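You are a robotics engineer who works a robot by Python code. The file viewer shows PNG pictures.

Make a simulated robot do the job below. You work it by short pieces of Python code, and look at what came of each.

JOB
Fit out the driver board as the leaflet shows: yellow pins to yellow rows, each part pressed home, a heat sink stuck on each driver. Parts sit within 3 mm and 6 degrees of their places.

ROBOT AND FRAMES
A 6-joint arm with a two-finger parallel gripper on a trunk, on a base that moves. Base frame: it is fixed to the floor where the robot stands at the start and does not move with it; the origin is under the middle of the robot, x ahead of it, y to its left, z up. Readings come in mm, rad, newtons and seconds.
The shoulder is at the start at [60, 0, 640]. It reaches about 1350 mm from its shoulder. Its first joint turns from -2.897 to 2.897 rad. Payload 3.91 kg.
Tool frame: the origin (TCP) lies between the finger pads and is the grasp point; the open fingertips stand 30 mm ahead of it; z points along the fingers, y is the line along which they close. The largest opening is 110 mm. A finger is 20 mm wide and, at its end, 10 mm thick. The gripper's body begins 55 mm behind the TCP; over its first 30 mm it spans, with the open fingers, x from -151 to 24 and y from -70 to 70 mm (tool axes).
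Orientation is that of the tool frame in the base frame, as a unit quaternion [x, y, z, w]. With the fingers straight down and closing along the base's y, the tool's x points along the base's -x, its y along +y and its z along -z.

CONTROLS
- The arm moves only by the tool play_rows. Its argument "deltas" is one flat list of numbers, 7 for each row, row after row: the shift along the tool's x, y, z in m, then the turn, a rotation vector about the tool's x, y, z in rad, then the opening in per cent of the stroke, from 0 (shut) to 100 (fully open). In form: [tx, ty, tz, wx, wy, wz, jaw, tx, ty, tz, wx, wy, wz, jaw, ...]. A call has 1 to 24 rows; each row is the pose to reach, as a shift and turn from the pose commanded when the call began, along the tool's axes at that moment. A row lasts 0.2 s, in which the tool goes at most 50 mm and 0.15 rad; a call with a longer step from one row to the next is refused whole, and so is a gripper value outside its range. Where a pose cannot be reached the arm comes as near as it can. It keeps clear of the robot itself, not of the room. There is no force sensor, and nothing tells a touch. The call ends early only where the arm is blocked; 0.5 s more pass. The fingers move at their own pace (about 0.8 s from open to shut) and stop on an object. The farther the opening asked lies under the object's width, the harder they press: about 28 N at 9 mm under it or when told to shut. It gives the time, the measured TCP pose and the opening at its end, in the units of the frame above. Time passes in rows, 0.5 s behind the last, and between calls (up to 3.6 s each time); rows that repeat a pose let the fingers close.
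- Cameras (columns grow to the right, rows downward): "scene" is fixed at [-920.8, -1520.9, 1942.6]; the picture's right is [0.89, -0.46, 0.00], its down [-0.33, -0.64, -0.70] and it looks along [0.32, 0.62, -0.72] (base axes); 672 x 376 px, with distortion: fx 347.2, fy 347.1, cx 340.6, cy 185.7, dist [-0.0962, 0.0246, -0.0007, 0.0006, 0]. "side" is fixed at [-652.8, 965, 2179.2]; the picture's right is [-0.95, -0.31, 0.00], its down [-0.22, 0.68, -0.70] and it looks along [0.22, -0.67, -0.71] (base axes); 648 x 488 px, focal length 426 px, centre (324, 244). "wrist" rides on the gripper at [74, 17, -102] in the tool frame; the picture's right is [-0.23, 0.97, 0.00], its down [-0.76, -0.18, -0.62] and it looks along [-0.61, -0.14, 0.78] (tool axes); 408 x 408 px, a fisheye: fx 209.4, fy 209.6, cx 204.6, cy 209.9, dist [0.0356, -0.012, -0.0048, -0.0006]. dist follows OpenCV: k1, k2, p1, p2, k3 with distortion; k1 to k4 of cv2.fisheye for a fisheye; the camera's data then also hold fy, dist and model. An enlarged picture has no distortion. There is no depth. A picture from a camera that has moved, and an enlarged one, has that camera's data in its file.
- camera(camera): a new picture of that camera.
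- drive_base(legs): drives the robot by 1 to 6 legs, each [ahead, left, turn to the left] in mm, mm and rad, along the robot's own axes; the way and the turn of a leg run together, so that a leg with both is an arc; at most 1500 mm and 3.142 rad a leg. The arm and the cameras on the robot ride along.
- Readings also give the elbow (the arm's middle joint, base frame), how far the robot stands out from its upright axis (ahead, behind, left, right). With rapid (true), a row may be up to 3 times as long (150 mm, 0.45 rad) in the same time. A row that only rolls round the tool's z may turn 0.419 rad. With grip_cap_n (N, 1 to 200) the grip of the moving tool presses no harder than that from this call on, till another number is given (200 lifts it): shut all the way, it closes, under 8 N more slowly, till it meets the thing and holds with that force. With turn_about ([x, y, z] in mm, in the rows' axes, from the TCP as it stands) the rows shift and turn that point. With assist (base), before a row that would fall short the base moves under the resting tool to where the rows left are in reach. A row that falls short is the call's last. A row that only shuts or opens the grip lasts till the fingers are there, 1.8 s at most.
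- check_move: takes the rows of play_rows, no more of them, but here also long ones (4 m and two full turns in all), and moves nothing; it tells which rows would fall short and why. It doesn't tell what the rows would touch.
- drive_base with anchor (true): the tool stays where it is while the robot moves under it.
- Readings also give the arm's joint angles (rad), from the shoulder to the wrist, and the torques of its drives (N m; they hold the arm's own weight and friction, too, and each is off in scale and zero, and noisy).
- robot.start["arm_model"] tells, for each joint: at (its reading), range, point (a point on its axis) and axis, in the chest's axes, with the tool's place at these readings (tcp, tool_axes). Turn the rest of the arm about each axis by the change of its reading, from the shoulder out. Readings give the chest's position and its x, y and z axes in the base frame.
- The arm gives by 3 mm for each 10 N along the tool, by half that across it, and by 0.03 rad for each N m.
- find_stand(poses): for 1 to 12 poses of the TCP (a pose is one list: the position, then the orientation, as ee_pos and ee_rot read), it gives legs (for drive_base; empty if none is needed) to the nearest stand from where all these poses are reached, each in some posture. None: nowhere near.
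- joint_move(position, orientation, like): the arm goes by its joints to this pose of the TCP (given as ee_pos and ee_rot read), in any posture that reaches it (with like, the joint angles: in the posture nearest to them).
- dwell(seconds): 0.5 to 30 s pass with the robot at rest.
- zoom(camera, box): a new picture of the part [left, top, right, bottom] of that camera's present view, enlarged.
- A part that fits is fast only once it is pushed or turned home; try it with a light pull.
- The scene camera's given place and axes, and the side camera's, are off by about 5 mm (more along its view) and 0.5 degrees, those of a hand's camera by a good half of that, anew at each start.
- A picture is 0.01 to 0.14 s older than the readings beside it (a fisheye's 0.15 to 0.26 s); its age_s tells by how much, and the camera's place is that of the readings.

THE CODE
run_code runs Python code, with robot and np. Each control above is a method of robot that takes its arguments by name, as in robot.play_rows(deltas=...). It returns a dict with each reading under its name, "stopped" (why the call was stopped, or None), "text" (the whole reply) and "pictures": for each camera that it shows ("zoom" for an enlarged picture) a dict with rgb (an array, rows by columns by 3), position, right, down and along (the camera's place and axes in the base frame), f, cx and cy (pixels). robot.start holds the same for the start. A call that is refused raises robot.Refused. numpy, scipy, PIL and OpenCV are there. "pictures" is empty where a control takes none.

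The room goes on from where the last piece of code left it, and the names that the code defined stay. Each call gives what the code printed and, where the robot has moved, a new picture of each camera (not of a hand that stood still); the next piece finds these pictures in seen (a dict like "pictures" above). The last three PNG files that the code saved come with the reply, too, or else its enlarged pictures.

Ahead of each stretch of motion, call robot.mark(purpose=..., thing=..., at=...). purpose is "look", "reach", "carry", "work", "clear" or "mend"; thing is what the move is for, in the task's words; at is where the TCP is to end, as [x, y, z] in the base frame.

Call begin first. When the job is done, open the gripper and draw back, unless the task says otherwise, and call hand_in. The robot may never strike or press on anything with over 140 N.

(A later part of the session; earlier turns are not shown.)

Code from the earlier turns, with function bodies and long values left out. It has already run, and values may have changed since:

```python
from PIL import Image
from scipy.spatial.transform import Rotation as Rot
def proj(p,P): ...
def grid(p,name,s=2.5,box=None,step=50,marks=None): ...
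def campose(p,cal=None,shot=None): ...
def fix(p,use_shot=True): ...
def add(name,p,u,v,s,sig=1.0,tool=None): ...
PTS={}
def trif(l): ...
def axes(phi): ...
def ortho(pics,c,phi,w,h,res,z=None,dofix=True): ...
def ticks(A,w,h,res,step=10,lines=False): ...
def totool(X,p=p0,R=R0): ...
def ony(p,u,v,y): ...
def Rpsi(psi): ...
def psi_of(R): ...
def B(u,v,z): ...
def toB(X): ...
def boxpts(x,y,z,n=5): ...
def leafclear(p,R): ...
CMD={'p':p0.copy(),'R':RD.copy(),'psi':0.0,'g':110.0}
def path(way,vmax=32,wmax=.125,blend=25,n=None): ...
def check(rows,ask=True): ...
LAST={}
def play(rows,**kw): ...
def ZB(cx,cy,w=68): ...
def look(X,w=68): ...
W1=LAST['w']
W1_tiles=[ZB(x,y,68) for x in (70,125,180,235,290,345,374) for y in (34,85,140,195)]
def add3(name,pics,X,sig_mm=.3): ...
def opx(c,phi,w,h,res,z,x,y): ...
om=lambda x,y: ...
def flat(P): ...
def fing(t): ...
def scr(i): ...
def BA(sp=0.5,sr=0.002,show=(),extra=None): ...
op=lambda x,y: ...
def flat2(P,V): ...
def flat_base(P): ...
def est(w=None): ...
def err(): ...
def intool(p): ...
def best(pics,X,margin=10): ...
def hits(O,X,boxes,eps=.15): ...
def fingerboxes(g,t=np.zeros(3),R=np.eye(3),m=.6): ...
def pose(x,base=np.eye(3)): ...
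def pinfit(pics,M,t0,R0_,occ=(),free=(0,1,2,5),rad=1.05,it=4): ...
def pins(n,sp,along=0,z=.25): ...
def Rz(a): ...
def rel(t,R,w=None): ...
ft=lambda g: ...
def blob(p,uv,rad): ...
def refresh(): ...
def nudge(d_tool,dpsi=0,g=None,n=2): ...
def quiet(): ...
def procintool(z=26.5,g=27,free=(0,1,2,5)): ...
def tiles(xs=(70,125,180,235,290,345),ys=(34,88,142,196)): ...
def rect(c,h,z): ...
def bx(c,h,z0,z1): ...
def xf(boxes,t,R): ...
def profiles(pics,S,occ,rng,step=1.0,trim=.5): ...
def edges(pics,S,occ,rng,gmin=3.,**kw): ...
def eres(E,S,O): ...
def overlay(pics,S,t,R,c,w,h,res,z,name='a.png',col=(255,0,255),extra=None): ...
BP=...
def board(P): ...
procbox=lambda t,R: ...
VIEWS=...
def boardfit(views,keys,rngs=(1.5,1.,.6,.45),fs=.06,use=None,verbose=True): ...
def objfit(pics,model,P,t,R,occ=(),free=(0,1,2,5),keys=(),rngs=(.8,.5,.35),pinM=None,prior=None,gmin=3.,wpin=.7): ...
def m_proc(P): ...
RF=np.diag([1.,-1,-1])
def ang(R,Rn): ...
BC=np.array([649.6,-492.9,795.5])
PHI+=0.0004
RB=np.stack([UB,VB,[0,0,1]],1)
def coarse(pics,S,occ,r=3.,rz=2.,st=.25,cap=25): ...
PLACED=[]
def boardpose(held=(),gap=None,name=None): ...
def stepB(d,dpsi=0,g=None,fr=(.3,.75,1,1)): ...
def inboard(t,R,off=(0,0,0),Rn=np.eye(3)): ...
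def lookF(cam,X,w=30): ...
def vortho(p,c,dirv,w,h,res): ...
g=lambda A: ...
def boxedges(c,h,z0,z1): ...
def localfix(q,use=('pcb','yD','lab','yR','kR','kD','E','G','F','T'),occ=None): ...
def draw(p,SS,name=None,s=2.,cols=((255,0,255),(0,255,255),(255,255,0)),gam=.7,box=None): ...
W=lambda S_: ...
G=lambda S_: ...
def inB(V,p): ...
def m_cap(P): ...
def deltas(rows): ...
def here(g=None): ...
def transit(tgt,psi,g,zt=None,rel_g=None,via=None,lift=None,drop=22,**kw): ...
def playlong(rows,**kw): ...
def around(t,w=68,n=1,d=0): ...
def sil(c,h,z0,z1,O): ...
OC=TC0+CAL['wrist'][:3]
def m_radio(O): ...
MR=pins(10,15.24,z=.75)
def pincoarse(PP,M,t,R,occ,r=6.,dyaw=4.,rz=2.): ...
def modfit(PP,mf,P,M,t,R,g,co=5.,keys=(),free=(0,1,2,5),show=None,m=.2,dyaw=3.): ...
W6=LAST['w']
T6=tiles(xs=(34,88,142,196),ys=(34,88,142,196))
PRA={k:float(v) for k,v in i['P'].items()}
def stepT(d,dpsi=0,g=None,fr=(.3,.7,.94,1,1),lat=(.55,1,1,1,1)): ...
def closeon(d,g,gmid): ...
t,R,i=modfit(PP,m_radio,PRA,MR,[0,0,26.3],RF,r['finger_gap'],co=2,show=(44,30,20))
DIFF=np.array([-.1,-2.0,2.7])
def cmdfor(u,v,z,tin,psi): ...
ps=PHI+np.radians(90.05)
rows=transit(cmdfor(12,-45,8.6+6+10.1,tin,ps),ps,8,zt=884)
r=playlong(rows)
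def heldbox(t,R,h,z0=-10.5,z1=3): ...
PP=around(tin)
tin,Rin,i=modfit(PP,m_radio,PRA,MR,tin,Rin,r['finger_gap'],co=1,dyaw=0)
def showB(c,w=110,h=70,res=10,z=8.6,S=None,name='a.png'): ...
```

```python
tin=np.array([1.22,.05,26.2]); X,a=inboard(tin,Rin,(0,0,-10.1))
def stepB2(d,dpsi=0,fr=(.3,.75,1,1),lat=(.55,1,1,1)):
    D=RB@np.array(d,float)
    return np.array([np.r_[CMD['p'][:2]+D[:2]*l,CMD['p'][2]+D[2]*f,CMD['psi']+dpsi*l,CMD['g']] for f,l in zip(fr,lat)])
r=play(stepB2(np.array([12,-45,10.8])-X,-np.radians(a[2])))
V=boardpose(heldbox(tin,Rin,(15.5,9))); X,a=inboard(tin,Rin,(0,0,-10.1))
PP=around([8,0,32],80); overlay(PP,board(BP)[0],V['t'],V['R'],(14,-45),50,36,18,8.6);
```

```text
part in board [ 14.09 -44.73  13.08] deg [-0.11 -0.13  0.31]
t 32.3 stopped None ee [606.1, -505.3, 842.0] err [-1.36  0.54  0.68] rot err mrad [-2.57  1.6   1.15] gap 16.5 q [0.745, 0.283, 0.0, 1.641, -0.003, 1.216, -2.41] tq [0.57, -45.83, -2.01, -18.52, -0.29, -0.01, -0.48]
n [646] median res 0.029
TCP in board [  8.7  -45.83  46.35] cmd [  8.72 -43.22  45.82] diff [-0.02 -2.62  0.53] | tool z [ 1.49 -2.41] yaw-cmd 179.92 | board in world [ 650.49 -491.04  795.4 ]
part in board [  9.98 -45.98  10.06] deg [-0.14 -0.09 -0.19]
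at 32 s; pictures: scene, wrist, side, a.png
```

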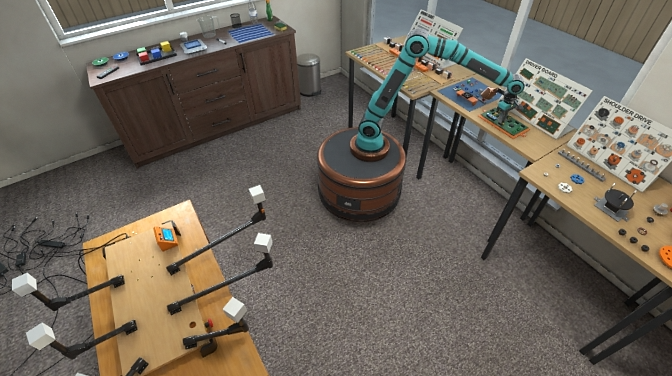

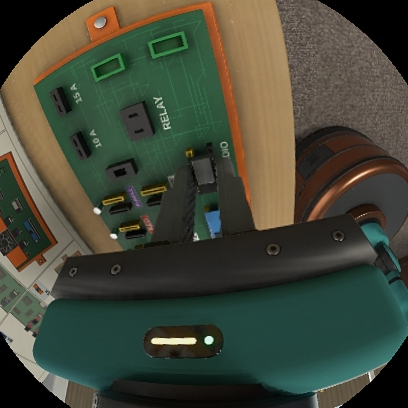

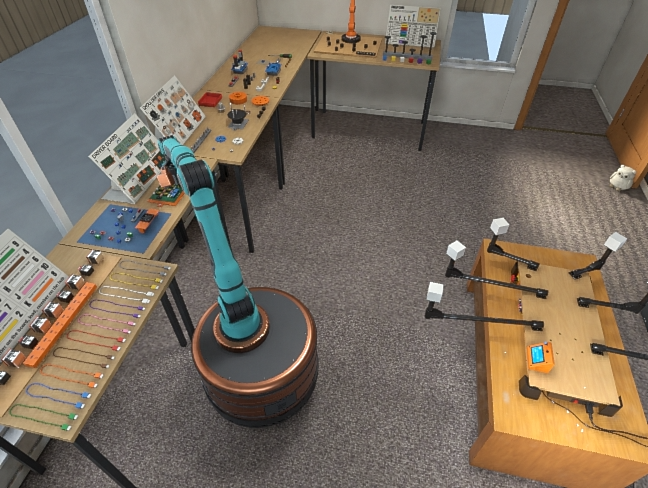

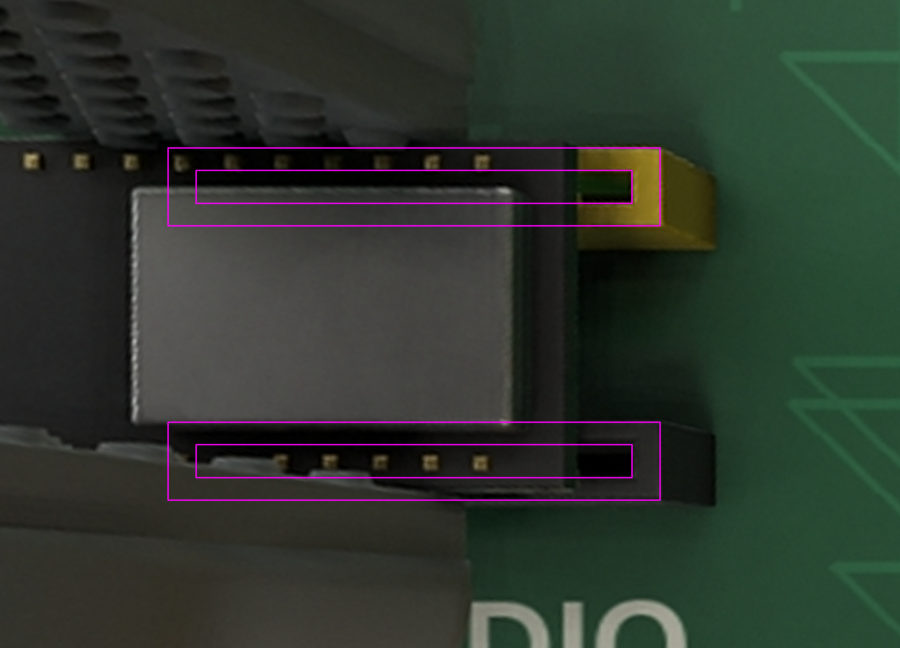

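```python
d=(np.array([12,-45,X[2]])-X)*.4
r=play(stepB2(d,0,fr=(.33,.67,1,1,1),lat=(.33,.67,1,1,1)))
V=boardpose(heldbox(tin,Rin,(15.5,9))); X,a=inboard(tin,Rin,(0,0,-10.1)); quiet()
```

```text
t 33.3 stopped None ee [605.9, -506.1, 842.4] err [-2.02  0.51  1.08] rot err mrad [-2.05 -0.79  1.48] gap 16.5 q [0.747, 0.284, 0.0, 1.637, -0.002, 1.216, -2.412] tq [3.07, -45.71, -1.07, -18.6, -0.43, 0.15, -0.65]
n [631] median res 0.029
TCP in board [  9.46 -44.93  45.78] cmd [  9.53 -42.82  45.82] diff [-0.07 -2.11 -0.04] | tool z [ 1.06 -0.96] yaw-cmd 179.94 | board in world [ 650.58 -491.62  795.08]
part in board [ 10.72 -45.02   9.49] deg [-0.05 -0.06 -0.17]
at 33 s; pictures: scene, wrist, side, a.png
```

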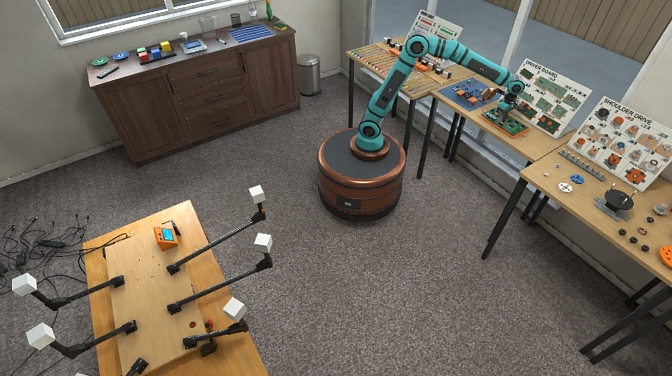

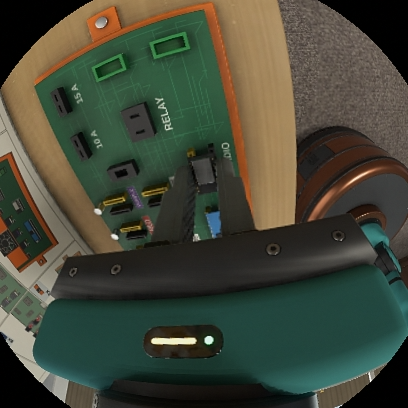

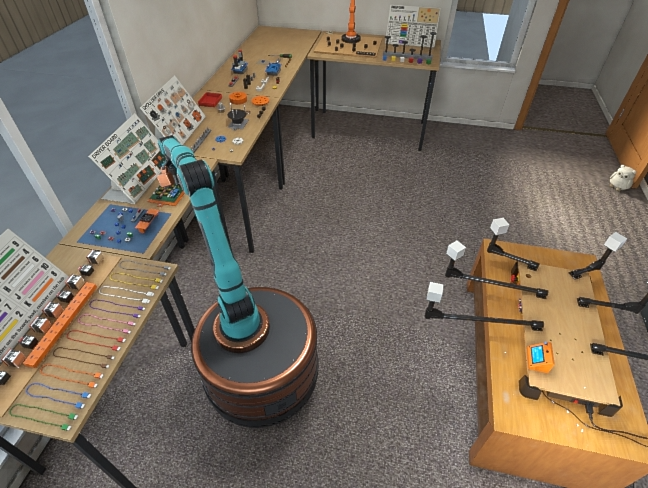

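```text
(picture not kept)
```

```python
d=np.array([12,-45,5.0])-X; d[0]*=.95
r=play(stepB2(d,0,fr=(0,.05,.35,.7,1,1),lat=(.5,1,1,1,1,1)))
V=boardpose(heldbox(tin,Rin,(15.5,9))); X,a=inboard(tin,Rin,(0,0,-10.1)); quiet()
```

```text
t 34.6 stopped None ee [607.1, -508.7, 840.4] err [-0.97 -0.88  3.56] rot err mrad [-1.52 -0.88  0.48] gap 16.5 q [0.749, 0.288, 0.0, 1.637, -0.002, 1.213, -2.414] tq [2.38, -41.23, -1.25, -15.26, -0.38, 0.11, -0.6]
n [598] median res 0.03
TCP in board [ 10.97 -44.91  44.16] cmd [ 10.74 -42.8   41.34] diff [ 0.23 -2.11  2.82] | tool z [ 1.39 -1.11] yaw-cmd 179.93 | board in world [ 650.01 -492.37  794.26]
part in board [ 12.24 -45.01   7.86] deg [-0.06 -0.08 -0.18]
at 35 s; pictures: scene, wrist, side, a.png
```

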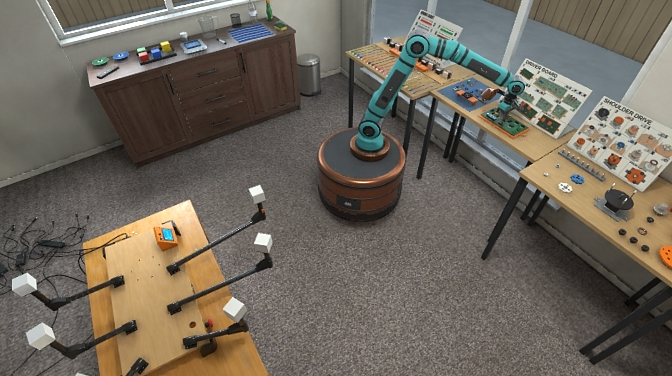

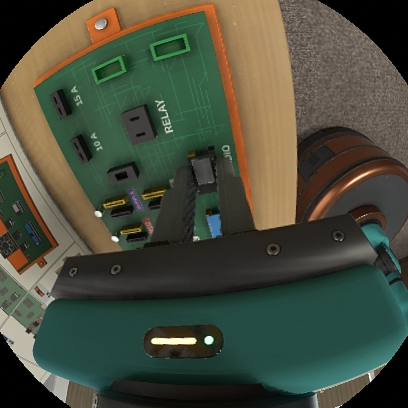

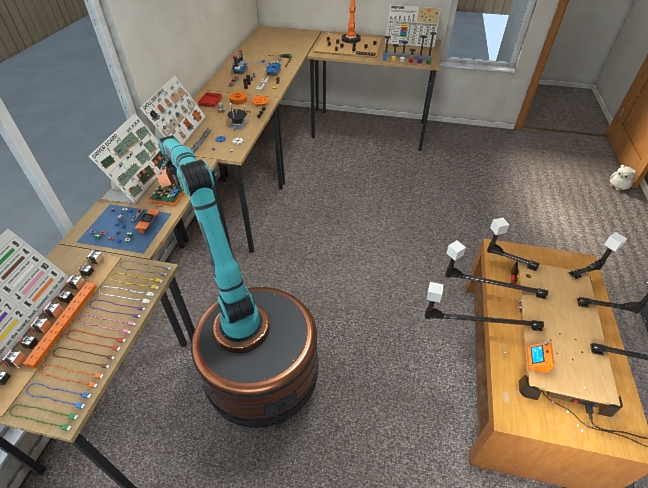

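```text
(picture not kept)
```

```python
robot.mark(purpose='work',thing='radio',at=[float(x) for x in B(11,-45,834)])
r=play(stepB2([-.1,0,-6.5],0,fr=(.3,.65,1,1,1),lat=(.5,1,1,1,1)))
V=boardpose(heldbox(tin,Rin,(15.5,9))); X,a=inboard(tin,Rin,(0,0,-10.1)); quiet()
```

```text
t 35.7 stopped None ee [606.9, -507.2, 836.3] err [-1.16  0.52  5.96] rot err mrad [-4.66  0.84  0.36] gap 16.5 q [0.747, 0.29, 0.0, 1.641, -0.003, 1.206, -2.41] tq [0.18, -35.74, 0.21, -11.71, 0.01, 0.16, -0.53]
n [591] median res 0.029
TCP in board [ 10.74 -44.9   41.42] cmd [ 10.64 -42.8   34.84] diff [ 0.1  -2.1   6.59] | tool z [ 4.15 -1.04] yaw-cmd 179.92 | board in world [ 651.57 -492.04  794.05]
part in board [ 12.11 -45.     5.13] deg [-0.06 -0.24 -0.19]
at 36 s; pictures: scene, wrist, side, a.png
```

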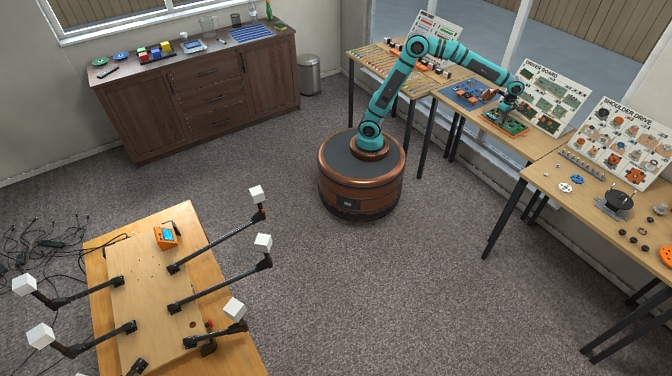

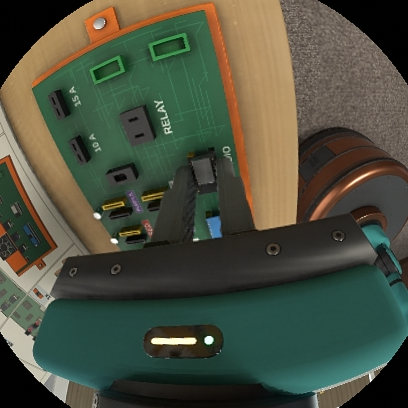

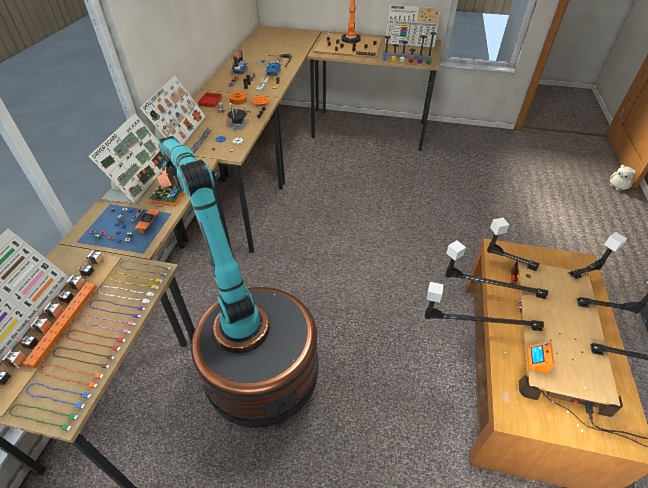

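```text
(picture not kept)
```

```python
def cmdz(): return CMD['p'][2]-BC[2]
def zrows(zs): return np.array([np.r_[CMD['p'][:2],BC[2]+z,CMD['psi'],CMD['g']] for z in zs])
z0=cmdz(); zh=12.7+tin[2]
r=play(zrows([z0-2.5,z0-4.5,zh-10,zh-10,zh-10,zh-10,zh-5,zh,zh+1,zh+1]))
V=boardpose(heldbox(tin,Rin,(15.5,9)))
PP=around(tin); t,R,j=pinfit(PP,MR,tin,Rin,occ=fingerboxes(16.5,m=.2)); print(t,j['n'],j['rms']); inboard(tin,Rin); inboard(t,R)
q=lookF('scene',B(12,-45,BC[2]+10),30); grid(g(q['rgb']),'a.png',1.5)
```

```text
t 37.8 stopped None ee [606.4, -506.8, 834.0] err [-1.66  0.92 -1.4 ] rot err mrad [ 1.53  2.28 -0.2 ] gap 16.5 q [0.749, 0.291, 0.0, 1.642, -0.002, 1.208, -2.414] tq [1.03, -51.26, -1.83, -22.22, 0.03, -0.18, -0.56]
n [572] median res 0.03
TCP in board [ 10.98 -44.81  38.64] cmd [ 10.64 -42.8   39.9 ] diff [ 0.33 -2.01 -1.26] | tool z [ 0.21 -3.66] yaw-cmd 179.93 | board in world [ 649.22 -493.52  795.39]
[ 1.12  0.03 26.38] 15 0.04332487966330468
part in board [ 12.2  -44.96  12.44] deg [-0.21 -0.01 -0.18]
part in board [ 12.1  -44.94  12.26] deg [-0.21 -0.01 -0.15]
at 38 s; pictures: scene, wrist, side, a.png
```

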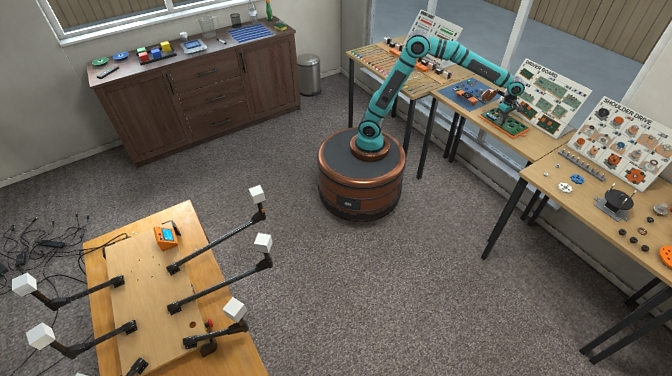

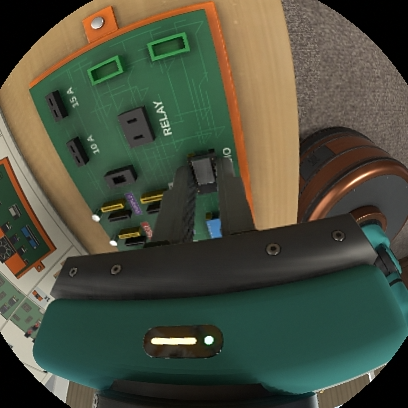

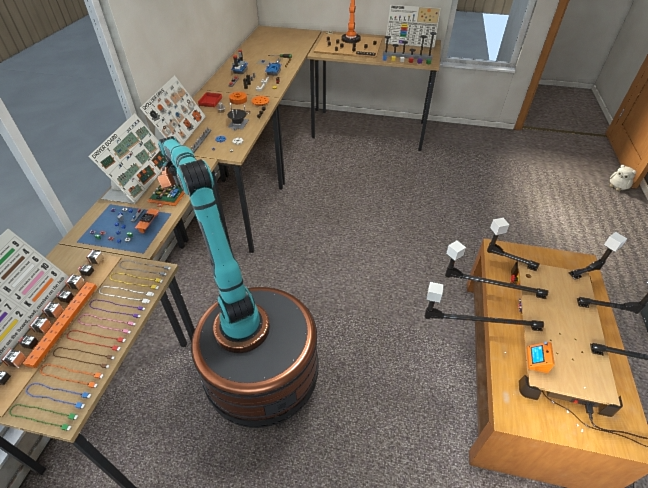

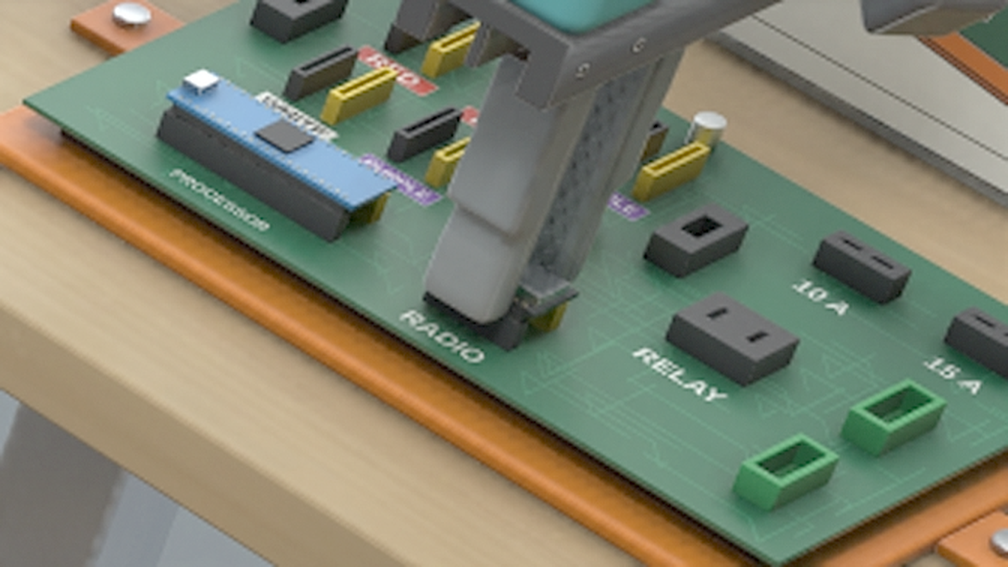

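```python
PLACED.append(bx((12,-45),(15.5,9),8.6,15))
MD=pins(8,12.7,along=1,z=.75); PD=dict(w=7.62,l=10.16,c=5.,ch=1.,cy=0.)
def m_drv(O):
    def f(P):
        chip=[e for e,vis in zip(rect((0,P['cy']),(P['c'],P['c']),P['ch']),[O[1]<-5,O[0]>5,O[1]>5,O[0]<-5]) if not vis]
        return np.array(rect((0,0),(P['w'],P['l']),0)+chip,float),[bx((0,0),(P['w'],P['l']),-1.6,0),bx((0,P['cy']),(P['c'],P['c']),0,P['ch'])]
    return f
ims=[]; DRV={}
for n,pics in dict(dW1=T6,dR1=T6,dR2=W1_tiles,dP1=W1_tiles,dP2=W1_tiles,dW2=W1_tiles).items():
    c0=PTS['c_'+n].copy(); c0[2]=791.8
    ims.append(overlay([fix(q) for q in pics],m_drv([0,0,100])(PD)[0],c0,RB,(0,0),32,32,14,0,None,extra=[(p-[.3,0,0],p+[.3,0,0]) for p in MD]))
Image.fromarray(np.vstack([np.hstack(ims[:3]),np.hstack(ims[3:])])).save('a.png')
```

```text
at 38 s; pictures: a.png
```

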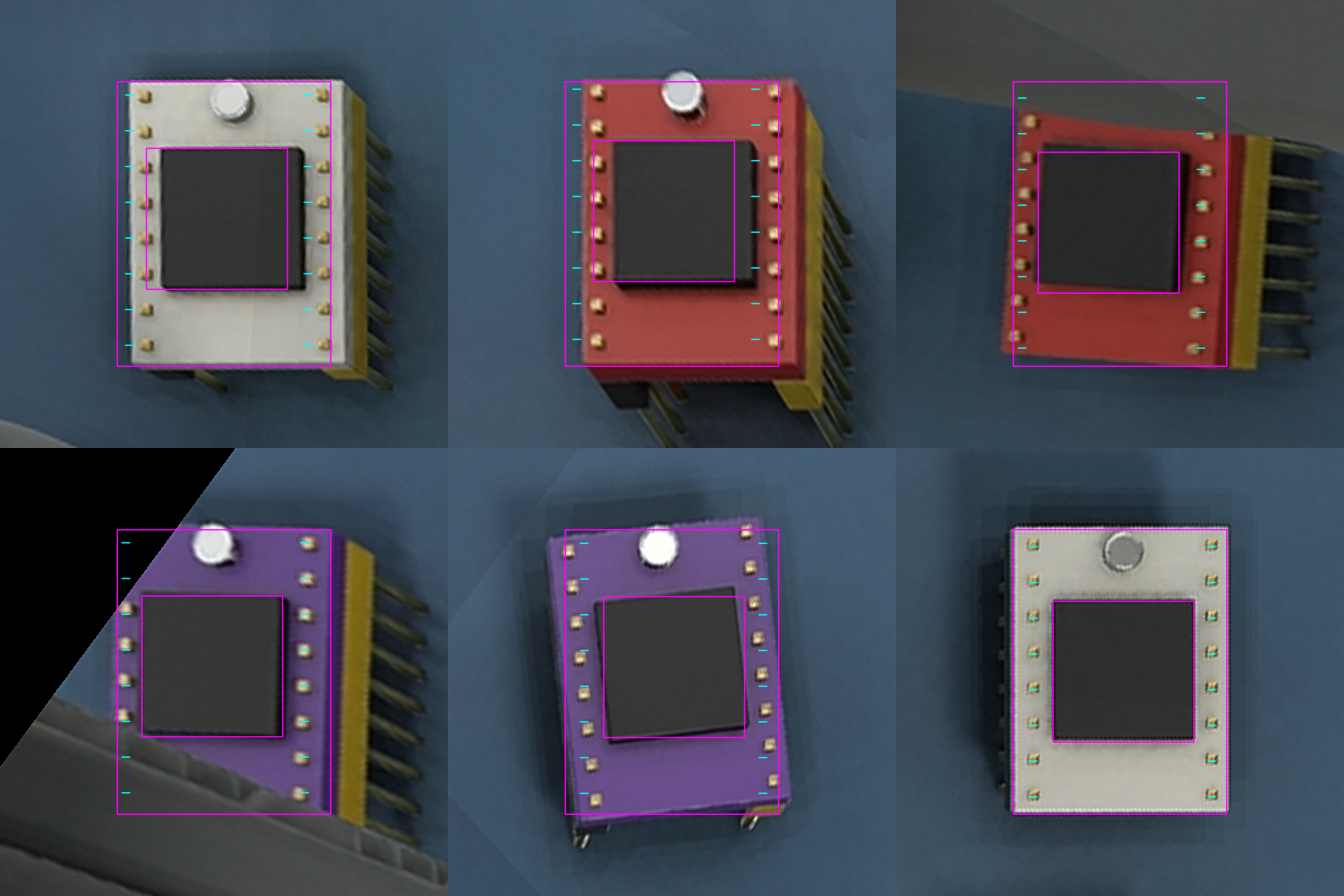

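```python
YAW=dict(dW1=.3,dR1=0,dR2=-4,dP1=-2,dP2=6.3,dW2=0)
def transit(tgt,psi,g,zt=None,rel_g=None,via=None,lift=None,drop=24,tail=(4.,1.2,0,0,0),vmax=36,**kw):
    """(release,) rise, cross over, come straight down to tgt"""
    g0=CMD['g']; pre=[]
    if rel_g is not None: pre=[here(rel_g)]; CMD['g']=rel_g
    zt=zt or max(CMD['p'][2]+35,tgt[2]+drop); top=max(zt,tgt[2]+drop)
    way=[(np.r_[CMD['p'][:2],zt],CMD['psi'],CMD['g'])]+(via or [])+[(np.r_[tgt[:2],top],psi,g),(tgt+[0,0,tail[0]],psi,g)]
    rows=path(way,blend=[max(8,zt-CMD['p'][2]-(lift or 14))]+[60]*len(via or [])+[(top-tgt[2])*.65],vmax=vmax,**kw); CMD['g']=g0
    end=[np.r_[tgt+[0,0,z],psi,g] for z in tail[1:]]
    rows=np.vstack(pre+[rows]+end)
    while len(rows)>24 and np.allclose(rows[-1],rows[-2]): rows=rows[:-1]
    return rows
MOFF=np.array([.6,-1.0,0]); ZM=789.8
def drvR(side): return RF if not side else np.array([[0,-1,0],[-1,0,0],[0,0,-1.]])   # side: default turn, model x = -tool y
def drvfit(t,R,g,co=5.,show=None,dyaw=2,keys=()):
    PP=around(t,56); t,R,i=modfit(PP,m_drv,PD,MD,t,R,g,co=co,dyaw=dyaw,show=show,keys=keys)
    print('in tool',t,'pins only',i['tp'],'deg',ang(R,RF if abs(R[0,0])>.7 else drvR(1)),i['n'],i['np'],round(i['med'],3),round(i['prms'],3)); return t,R,i
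def reachdrv(n,side=False,rel_g=None,zt=880,via=None,g=None):
    P_=np.r_[PTS['c_'+n][:2],ZM]+MOFF; ps=PHI+np.radians(YAW[n]+(0 if side else 90)); g=g or (24 if side else 29)
    rows=transit(P_+[0,0,41],ps,g,zt=zt,rel_g=rel_g,via=via); c=check(rows,False); assert c>8
    robot.mark(purpose='reach',thing={'R':'red','W':'white','P':'purple'}[n[1]]+' driver',at=[float(x) for x in P_+[0,0,29]])
    r=playlong(rows); return drvfit(np.array([0,0,41.]),drvR(side),r['finger_gap'],show=(32,32,22))
t,R,i=reachdrv('dR1',rel_g=27)
```

```text
rows 24 max step 32.2 mm 0.000 rad leaflet {'body': 97, 'box': 115, 'cam': 126, 'wrist': 119}
t 43.0 stopped None ee [710.6, -68.6, 833.3] err [-1.99  0.12  2.5 ] rot err mrad [-3.43 -2.57  2.36] gap 27.8 q [0.103, 0.145, 0.0, 1.843, -0.003, 1.15, -1.773] tq [1.07, -36.99, -0.73, -18.44, -0.04, -0.05, -0.5]
in tool [ 0.46 -0.64 40.31] pins only [ 0.4  -0.7  40.59] deg [0.   0.   0.18] 78 16 0.037 0.012
at 43 s; pictures: scene, wrist, side, a.png
```

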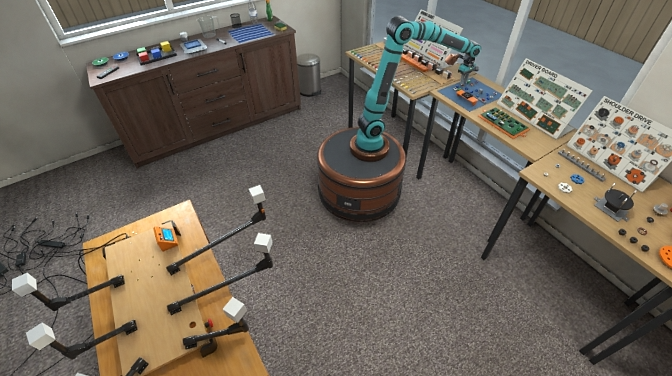

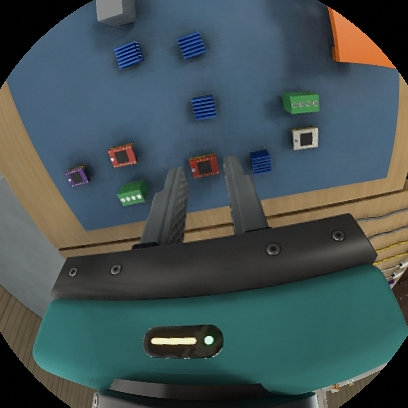

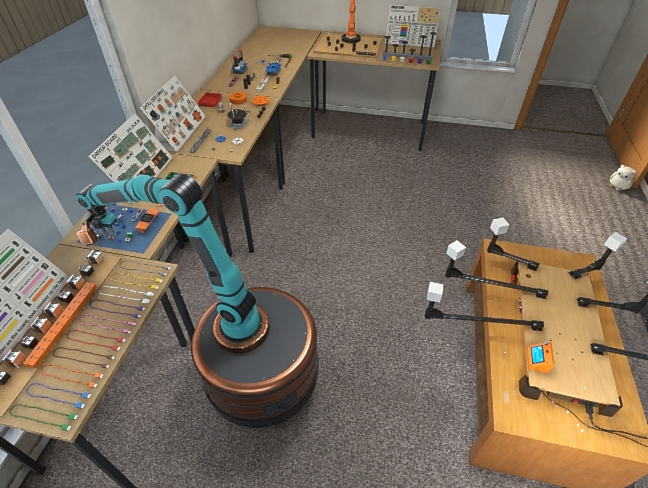

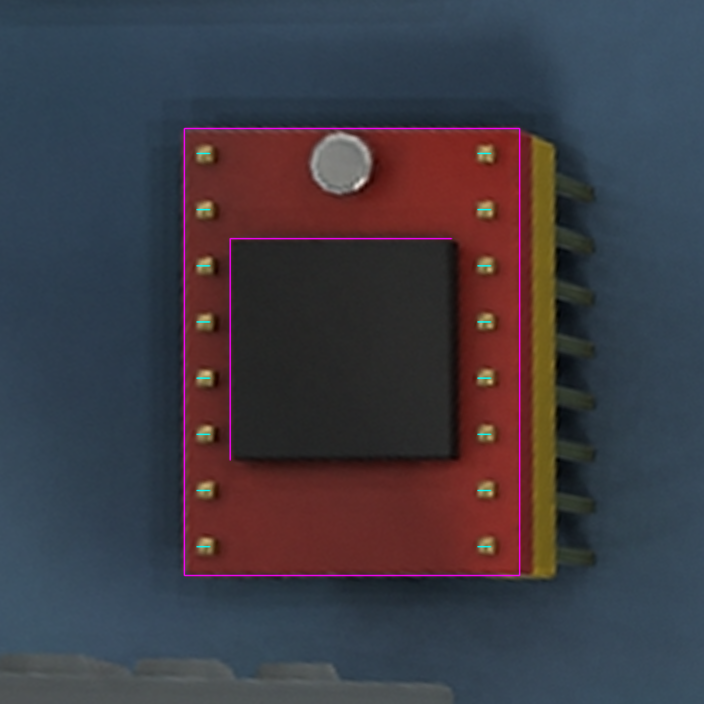

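```python
MATV=[(W1,W1_tiles),(W6,T6)]
MATV.append((LAST['w'],tiles(xs=(88,142,196,250,304),ys=(34,88,142,196))))
def avg(t,i): return (t+i['tp'])/2
def descend(t,R,side=False,zt=26.9):
    a=ang(R,drvR(side))[2]
    r=play(stepT(t-[0,0,zt],-np.radians(a) if abs(a)>.6 else 0,fr=(.25,.6,.88,1,1,1),lat=(.5,1,1,1,1,1)))
    t,R,i=drvfit(np.array([0,0,zt]),drvR(side),r['finger_gap'],co=2); return avg(t,i),R
t,R=descend(avg(t,i),R)
def grasp(t,R,side=False,zt=26.9):
    d=t-[0,0,zt]; assert np.abs(d).max()<2, d
    d=np.where(np.abs(d)>[.8,.5,.35],d*.8,0); w=15.24 if side else 20.32
    r=play(closeon(d,w-10,w+3.5))
    t,R,i=drvfit(t-d,R,r['finger_gap'],co=1.5,show=(32,32,22)); return avg(t,i),R
tin,Rin=grasp(t,R)
```

```text
t 44.3 stopped None ee [712.9, -66.7, 820.8] err [-0.4   2.38  3.55] rot err mrad [-4.72 -2.91  1.17] gap 27.8 q [0.103, 0.155, 0.0, 1.854, -0.003, 1.129, -1.773] tq [1.71, -36.28, -0.13, -18.93, 0.11, 0.06, -0.65]
in tool [ 0.31  0.86 27.76] pins only [ 0.32  0.83 27.89] deg [0.   0.   0.23] 77 16 0.036 0.019
t 45.5 stopped None ee [711.4, -66.8, 818.8] err [-1.23  2.34  2.29] rot err mrad [-4.41  0.22  1.66] gap 19.4 q [0.103, 0.154, 0.0, 1.857, -0.003, 1.129, -1.773] tq [1.13, -36.21, -0.42, -17.77, -0.12, -0.01, -0.62]
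in tool [-0.09  0.07 25.88] pins only [-0.2   0.01 26.24] deg [0.   0.   0.64] 60 16 0.048 0.16
at 46 s; pictures: scene, wrist, side, a.png
```

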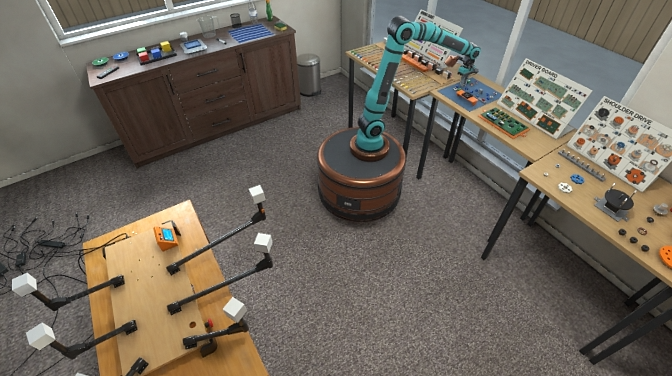

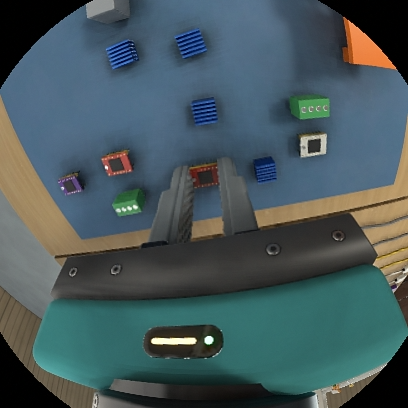

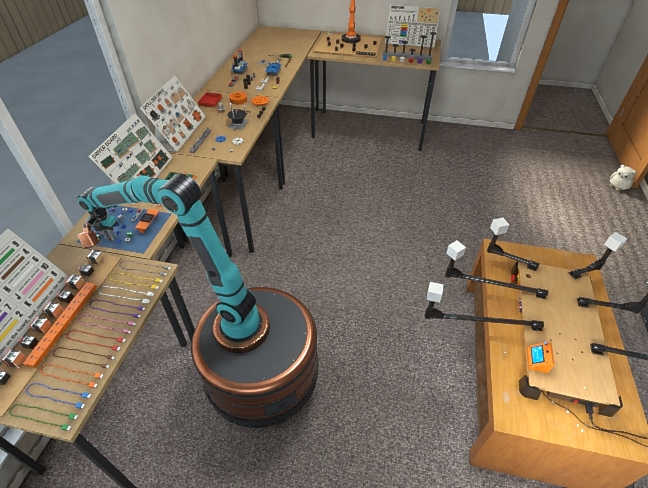

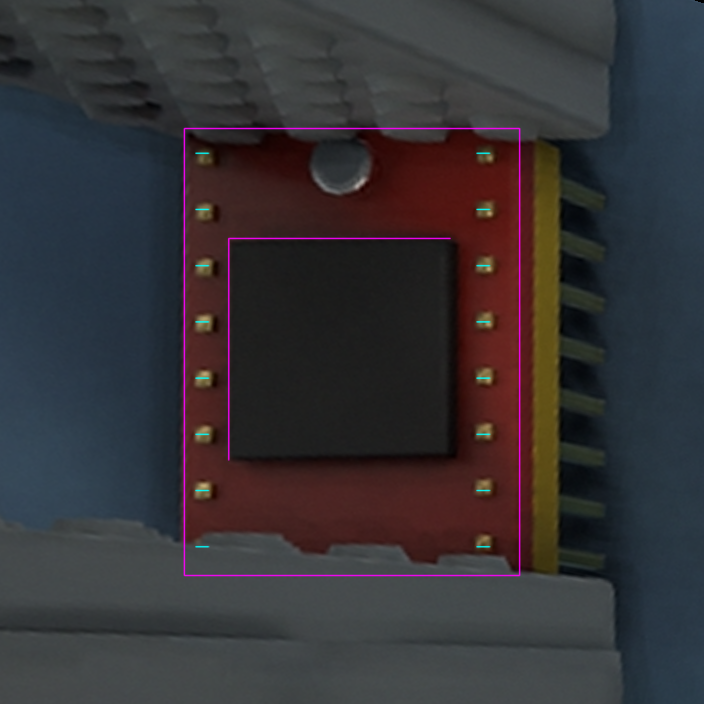

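```python
PP=around(tin,56); occ=fingerboxes(19.4,m=.9)
for fr in((0,1,2,5),range(6)):
    t,R,j=pinfit(PP,MD,tin,RF,occ=occ,free=fr,rad=.95); print(t,ang(R,RF),j['n'],j['rms'])
X_=MD@R.T+t; print(np.array([[k,*((b-proj(PP[0],X_[k]))/s)] for k,_,b,s in j['D']]).T)
t,R,i=objfit(PP,m_drv(RF.T@(OC-t)),PD,t,RF,occ,pinM=MD,rngs=(.4,.3)); print(t,ang(R,RF),i['n'],i['np'],i['med'])
overlay(PP,m_drv(RF.T@(OC-t))(PD)[0],t,R,(0,0),28,28,32,0,extra=[(p-[.3,0,0],p+[.3,0,0]) for p in MD]+[(p+[.32,-.3,-10.85],p+[.32,.3,-10.85]) for p in MD[8:]]+[((7.62,-10,-4.1),(7.62,10,-4.1)),((7.62,-10,-1.6),(7.62,10,-1.6))]);
```

```text
[-0.12  0.06 26.03] [0.   0.   0.38] 15 0.1019852884597363
[-0.33  0.02 26.37] [-1.73 -0.61  0.02] 15 0.08682273779938807
[[ 1.    2.    3.    4.    5.    6.    7.    8.    9.   10.   11.   12.   13.   14.   15.  ]
 [-0.01 -0.02 -0.02 -0.01 -0.    0.01  0.08  0.43 -0.04 -0.01  0.01  0.    0.02  0.02 -0.16]
 [ 0.    0.    0.01 -0.    0.01  0.01 -0.02 -0.07  0.03  0.01  0.01  0.01 -0.01 -0.02  0.02]]
[-0.15  0.09 25.91] [0.  0.  0.5] 49 15 0.03813164942762399
at 46 s; pictures: a.png
```

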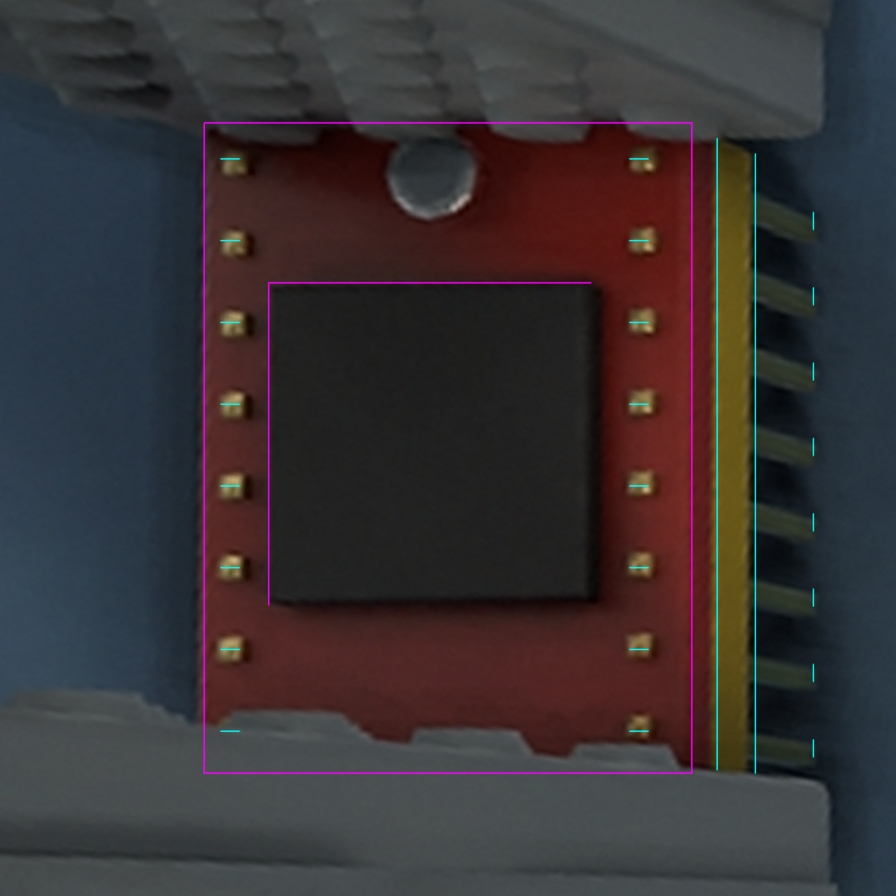

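```python
MDi=MD[np.abs(MD[:,1])<8]
def m_drvH(O):
    def f(P):
        S,Bx=m_drv(O)(P); S=[s for k,s in enumerate(S) if k>=4]
        if abs(O[0])>abs(O[1]): S+=[np.array([[s*P['w'],-7,0],[s*P['w'],7,0]]) for s in(-1,)]
        else: S+=[np.array([[-5,P['l']*np.sign(-O[1]),0],[5,P['l']*np.sign(-O[1]),0]])]
        return np.array(S),Bx
    return f
def heldfit(t,R,g,side=False,show=None):
    PP=around(t,56); occ=fingerboxes(g,m=.9); M=MD if side else MDi
    t,R=pincoarse(PP,M,np.array(t,float),R,occ,r=1.6,dyaw=0,rz=0)
    t,R,j=pinfit(PP,M,t,R,occ=occ,rad=.9); tp=t.copy(); ap=ang(R,drvR(side))
    t,R,i=objfit(PP,m_drvH(R.T@(OC-t)),PD,t,R,occ,pinM=M,rngs=(.3,.25),wpin=1.5)
    print('held',t,'pins only',tp,'deg',ang(R,drvR(side))[2].round(2),ap[2].round(2),j['n'],round(j['rms'],3),round(i['med'],3))
    if show: overlay(PP,m_drv(R.T@(OC-t))(PD)[0],t,R,(0,0),28,28,24,0,extra=[(p-[.3,0,0],p+[.3,0,0]) for p in MD])
    return (t+tp)/2,R
tin,Rin=heldfit(tin,RF,19.4,show=1)
```

```text
held [-0.26  0.03 26.11] pins only [-0.27  0.01 26.26] deg 0.21 0.3 12 0.049 0.04
at 46 s; pictures: a.png
```

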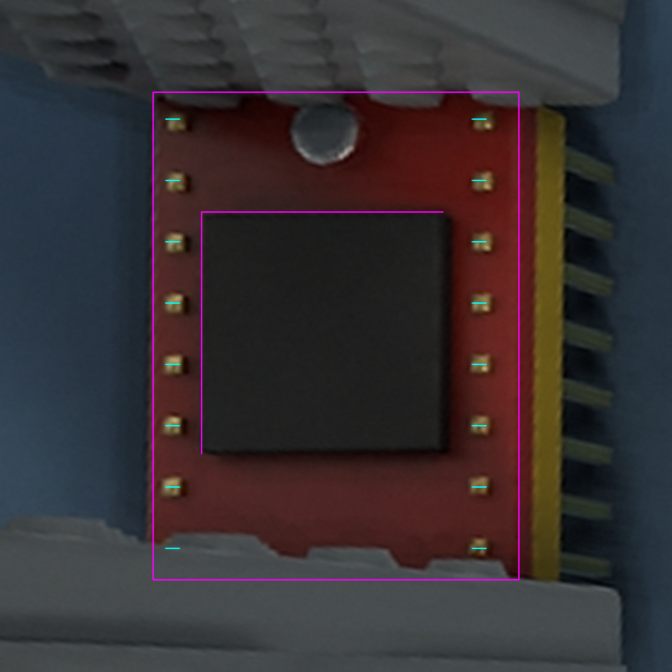

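```python
def heldfit(t,R,g,side=False,show=None,PP=None):
    PP=PP or around(t,56); occ=fingerboxes(g,m=.9); M=MD if side else MDi
    t,R=pincoarse(PP,M,np.array(t,float),R,occ,r=1.6,dyaw=0,rz=0)
    t,R,j=pinfit(PP,M,t,R,occ=occ,rad=.9,free=(0,1,2,3,5)); tp=t.copy(); ap=ang(R,drvR(side))
    t,R,i=objfit(PP,m_drvH(R.T@(OC-t)),PD,t,R,occ,pinM=M,rngs=(.3,.25),wpin=1.5,free=(0,1,2,3,5))
    print('held',t,'pins only',tp,'deg',ang(R,drvR(side)),ap,j['n'],round(j['rms'],3),round(i['med'],3))
    if show: overlay(PP,m_drv(R.T@(OC-t))(PD)[0],t,R,(0,0),28,28,24,0,extra=[(p-[.3,0,0],p+[.3,0,0]) for p in MD]+[(p+[.32,-.3,-11.05],p+[.32,.3,-11.05]) for p in MD[8:]]+[((7.62,-10,-3.9),(7.62,10,-3.9))])
    return (t+tp)/2,R
tin,Rin=heldfit(tin,RF,19.4,show=1)
```

```text
held [ 0.22  0.18 25.34] pins only [-0.13  0.07 26.01] deg [-2.22  0.   -0.01] [-1.82  0.    0.1 ] 12 0.024 0.027
at 46 s; pictures: a.png
```

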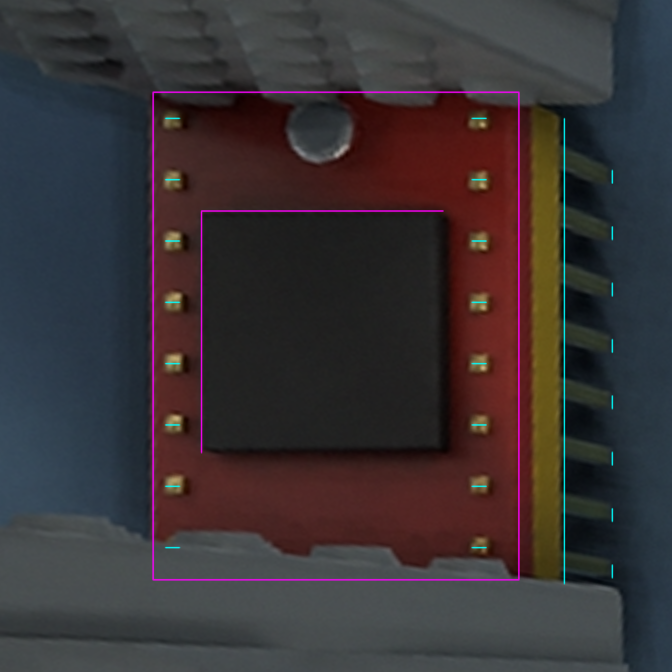

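```python
DIFF=np.array([0,-2.1,1.6]); tin=np.array([-.15,.06,26.0]); Rin=Rot.from_euler('xz',[-1.4,.1],degrees=True).as_matrix()@RF
TIP=np.array([0,0,-10.3])
def carry(u,v,z,tin,Rin,thing,hb,psi,tip=TIP,zt=884,via=None,zend=834):
    rows=transit(cmdfor(u,v,z,tin+Rin@tip,psi),psi,CMD['g'],zt=zt,via=via); c=check(rows,False); assert c>8
    robot.mark(purpose='carry',thing=thing,at=[float(x) for x in B(u,v,zend)])
    r=playlong(rows); V=boardpose(heldbox(tin,Rin,*hb)); return inboard(tin,Rin,tip)
X,a=carry(-75,40,8.6+5.5,tin,Rin,'red driver',((7.6,10.2),),PHI+np.radians(90.0))
t,R=heldfit(tin,Rin,19.4)
def showheld(c,w=44,h=36,z=8.6,name='a.png',at=(6,0,34),S=None,res=20):
    PP=around(at,80); V=VIEWS['now']; return overlay(PP,board(BP)[0] if S is None else S,V['t'],V['R'],c,w,h,res,z,name)
showheld((-77,40));
```

```text
rows 20 max step 32.0 mm 0.000 rad leaflet {'body': 75, 'box': 92, 'cam': 123, 'wrist': 104}
t 49.6 stopped None ee [681.9, -413.3, 846.2] err [-2.52  0.93  1.9 ] rot err mrad [-2.88 -0.62  1.98] gap 19.4 q [0.586, 0.288, 0.0, 1.627, -0.002, 1.223, -2.257] tq [1.78, -44.91, -0.37, -18.7, -0.26, 0.18, -0.61]
n [886] median res 0.035
TCP in board [-75.01  40.17  50.25] cmd [-74.85  42.41  48.8 ] diff [-0.16 -2.24  1.45] | tool z [ 1.98 -2.38] yaw-cmd -180.00 | board in world [ 649.48 -493.27  793.65]
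part in board [-75.08  39.77  13.95] deg [-1.54 -0.11 -0.1 ]
held [ 0.29  0.24 25.1 ] pins only [ 1.22  0.42 23.24] deg [-2.55  0.01 -0.17] [-2.68 -0.    0.16] 12 0.083 0.03
at 50 s; pictures: scene, wrist, side, a.png
```

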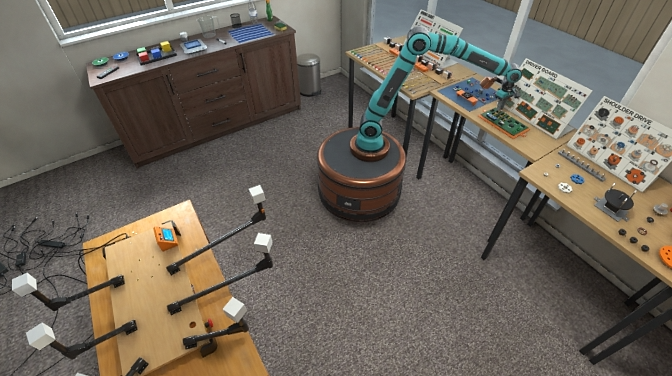

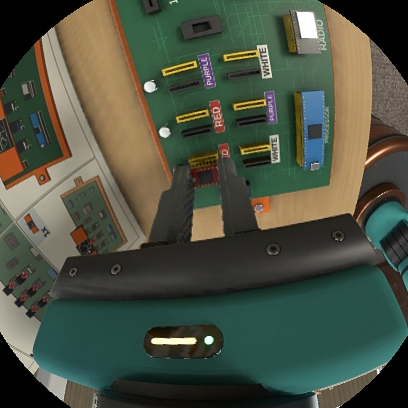

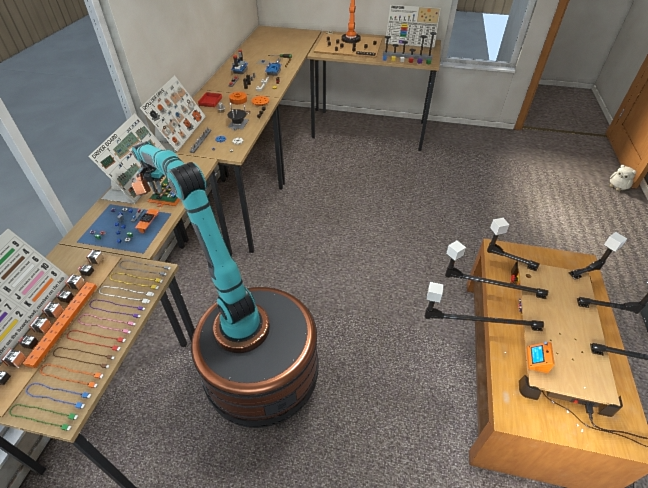

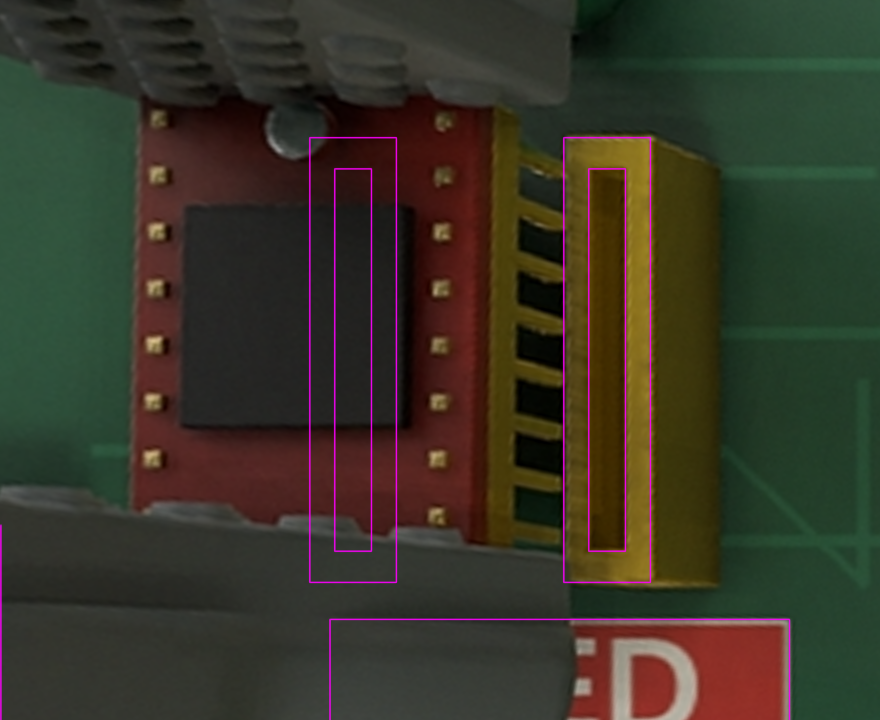

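```python
def start_in(u,v,X,depth_cmd,tin,Rin,hb,tip=TIP,ztop=8.6):
    d=np.array([u,v,ztop-depth_cmd])-X
    r=play(stepB2(d,0,fr=(.1,.25,.45,.65,.85,1,1,1),lat=(.5,1,1,1,1,1,1,1)))
    V=boardpose(heldbox(tin,Rin,*hb)); return inboard(tin,Rin,tip)
robot.mark(purpose='work',thing='red driver',at=[float(x) for x in B(-75,40,834)])
X,a=start_in(-75,40,X,6.5,tin,Rin,((7.6,10.2),)); showheld((-77,40));
```

```text
t 51.3 stopped None ee [683.2, -414.2, 837.9] err [-1.46  0.09  5.45] rot err mrad [-6.01 -2.4   1.01] gap 19.4 q [0.585, 0.291, 0.0, 1.635, -0.005, 1.21, -2.253] tq [-0.42, -36.76, -0.88, -13.33, 0.51, 0.08, -0.39]
n [871] median res 0.038
TCP in board [-74.8   40.64  42.9 ] cmd [-74.77  42.64  36.95] diff [-0.04 -2.    5.95] | tool z [ 5.11 -0.93] yaw-cmd 179.99 | board in world [ 650.87 -492.83  794.29]
part in board [-74.77  40.3    6.6 ] deg [-1.45 -0.29 -0.11]
at 51 s; pictures: scene, wrist, side, a.png
```

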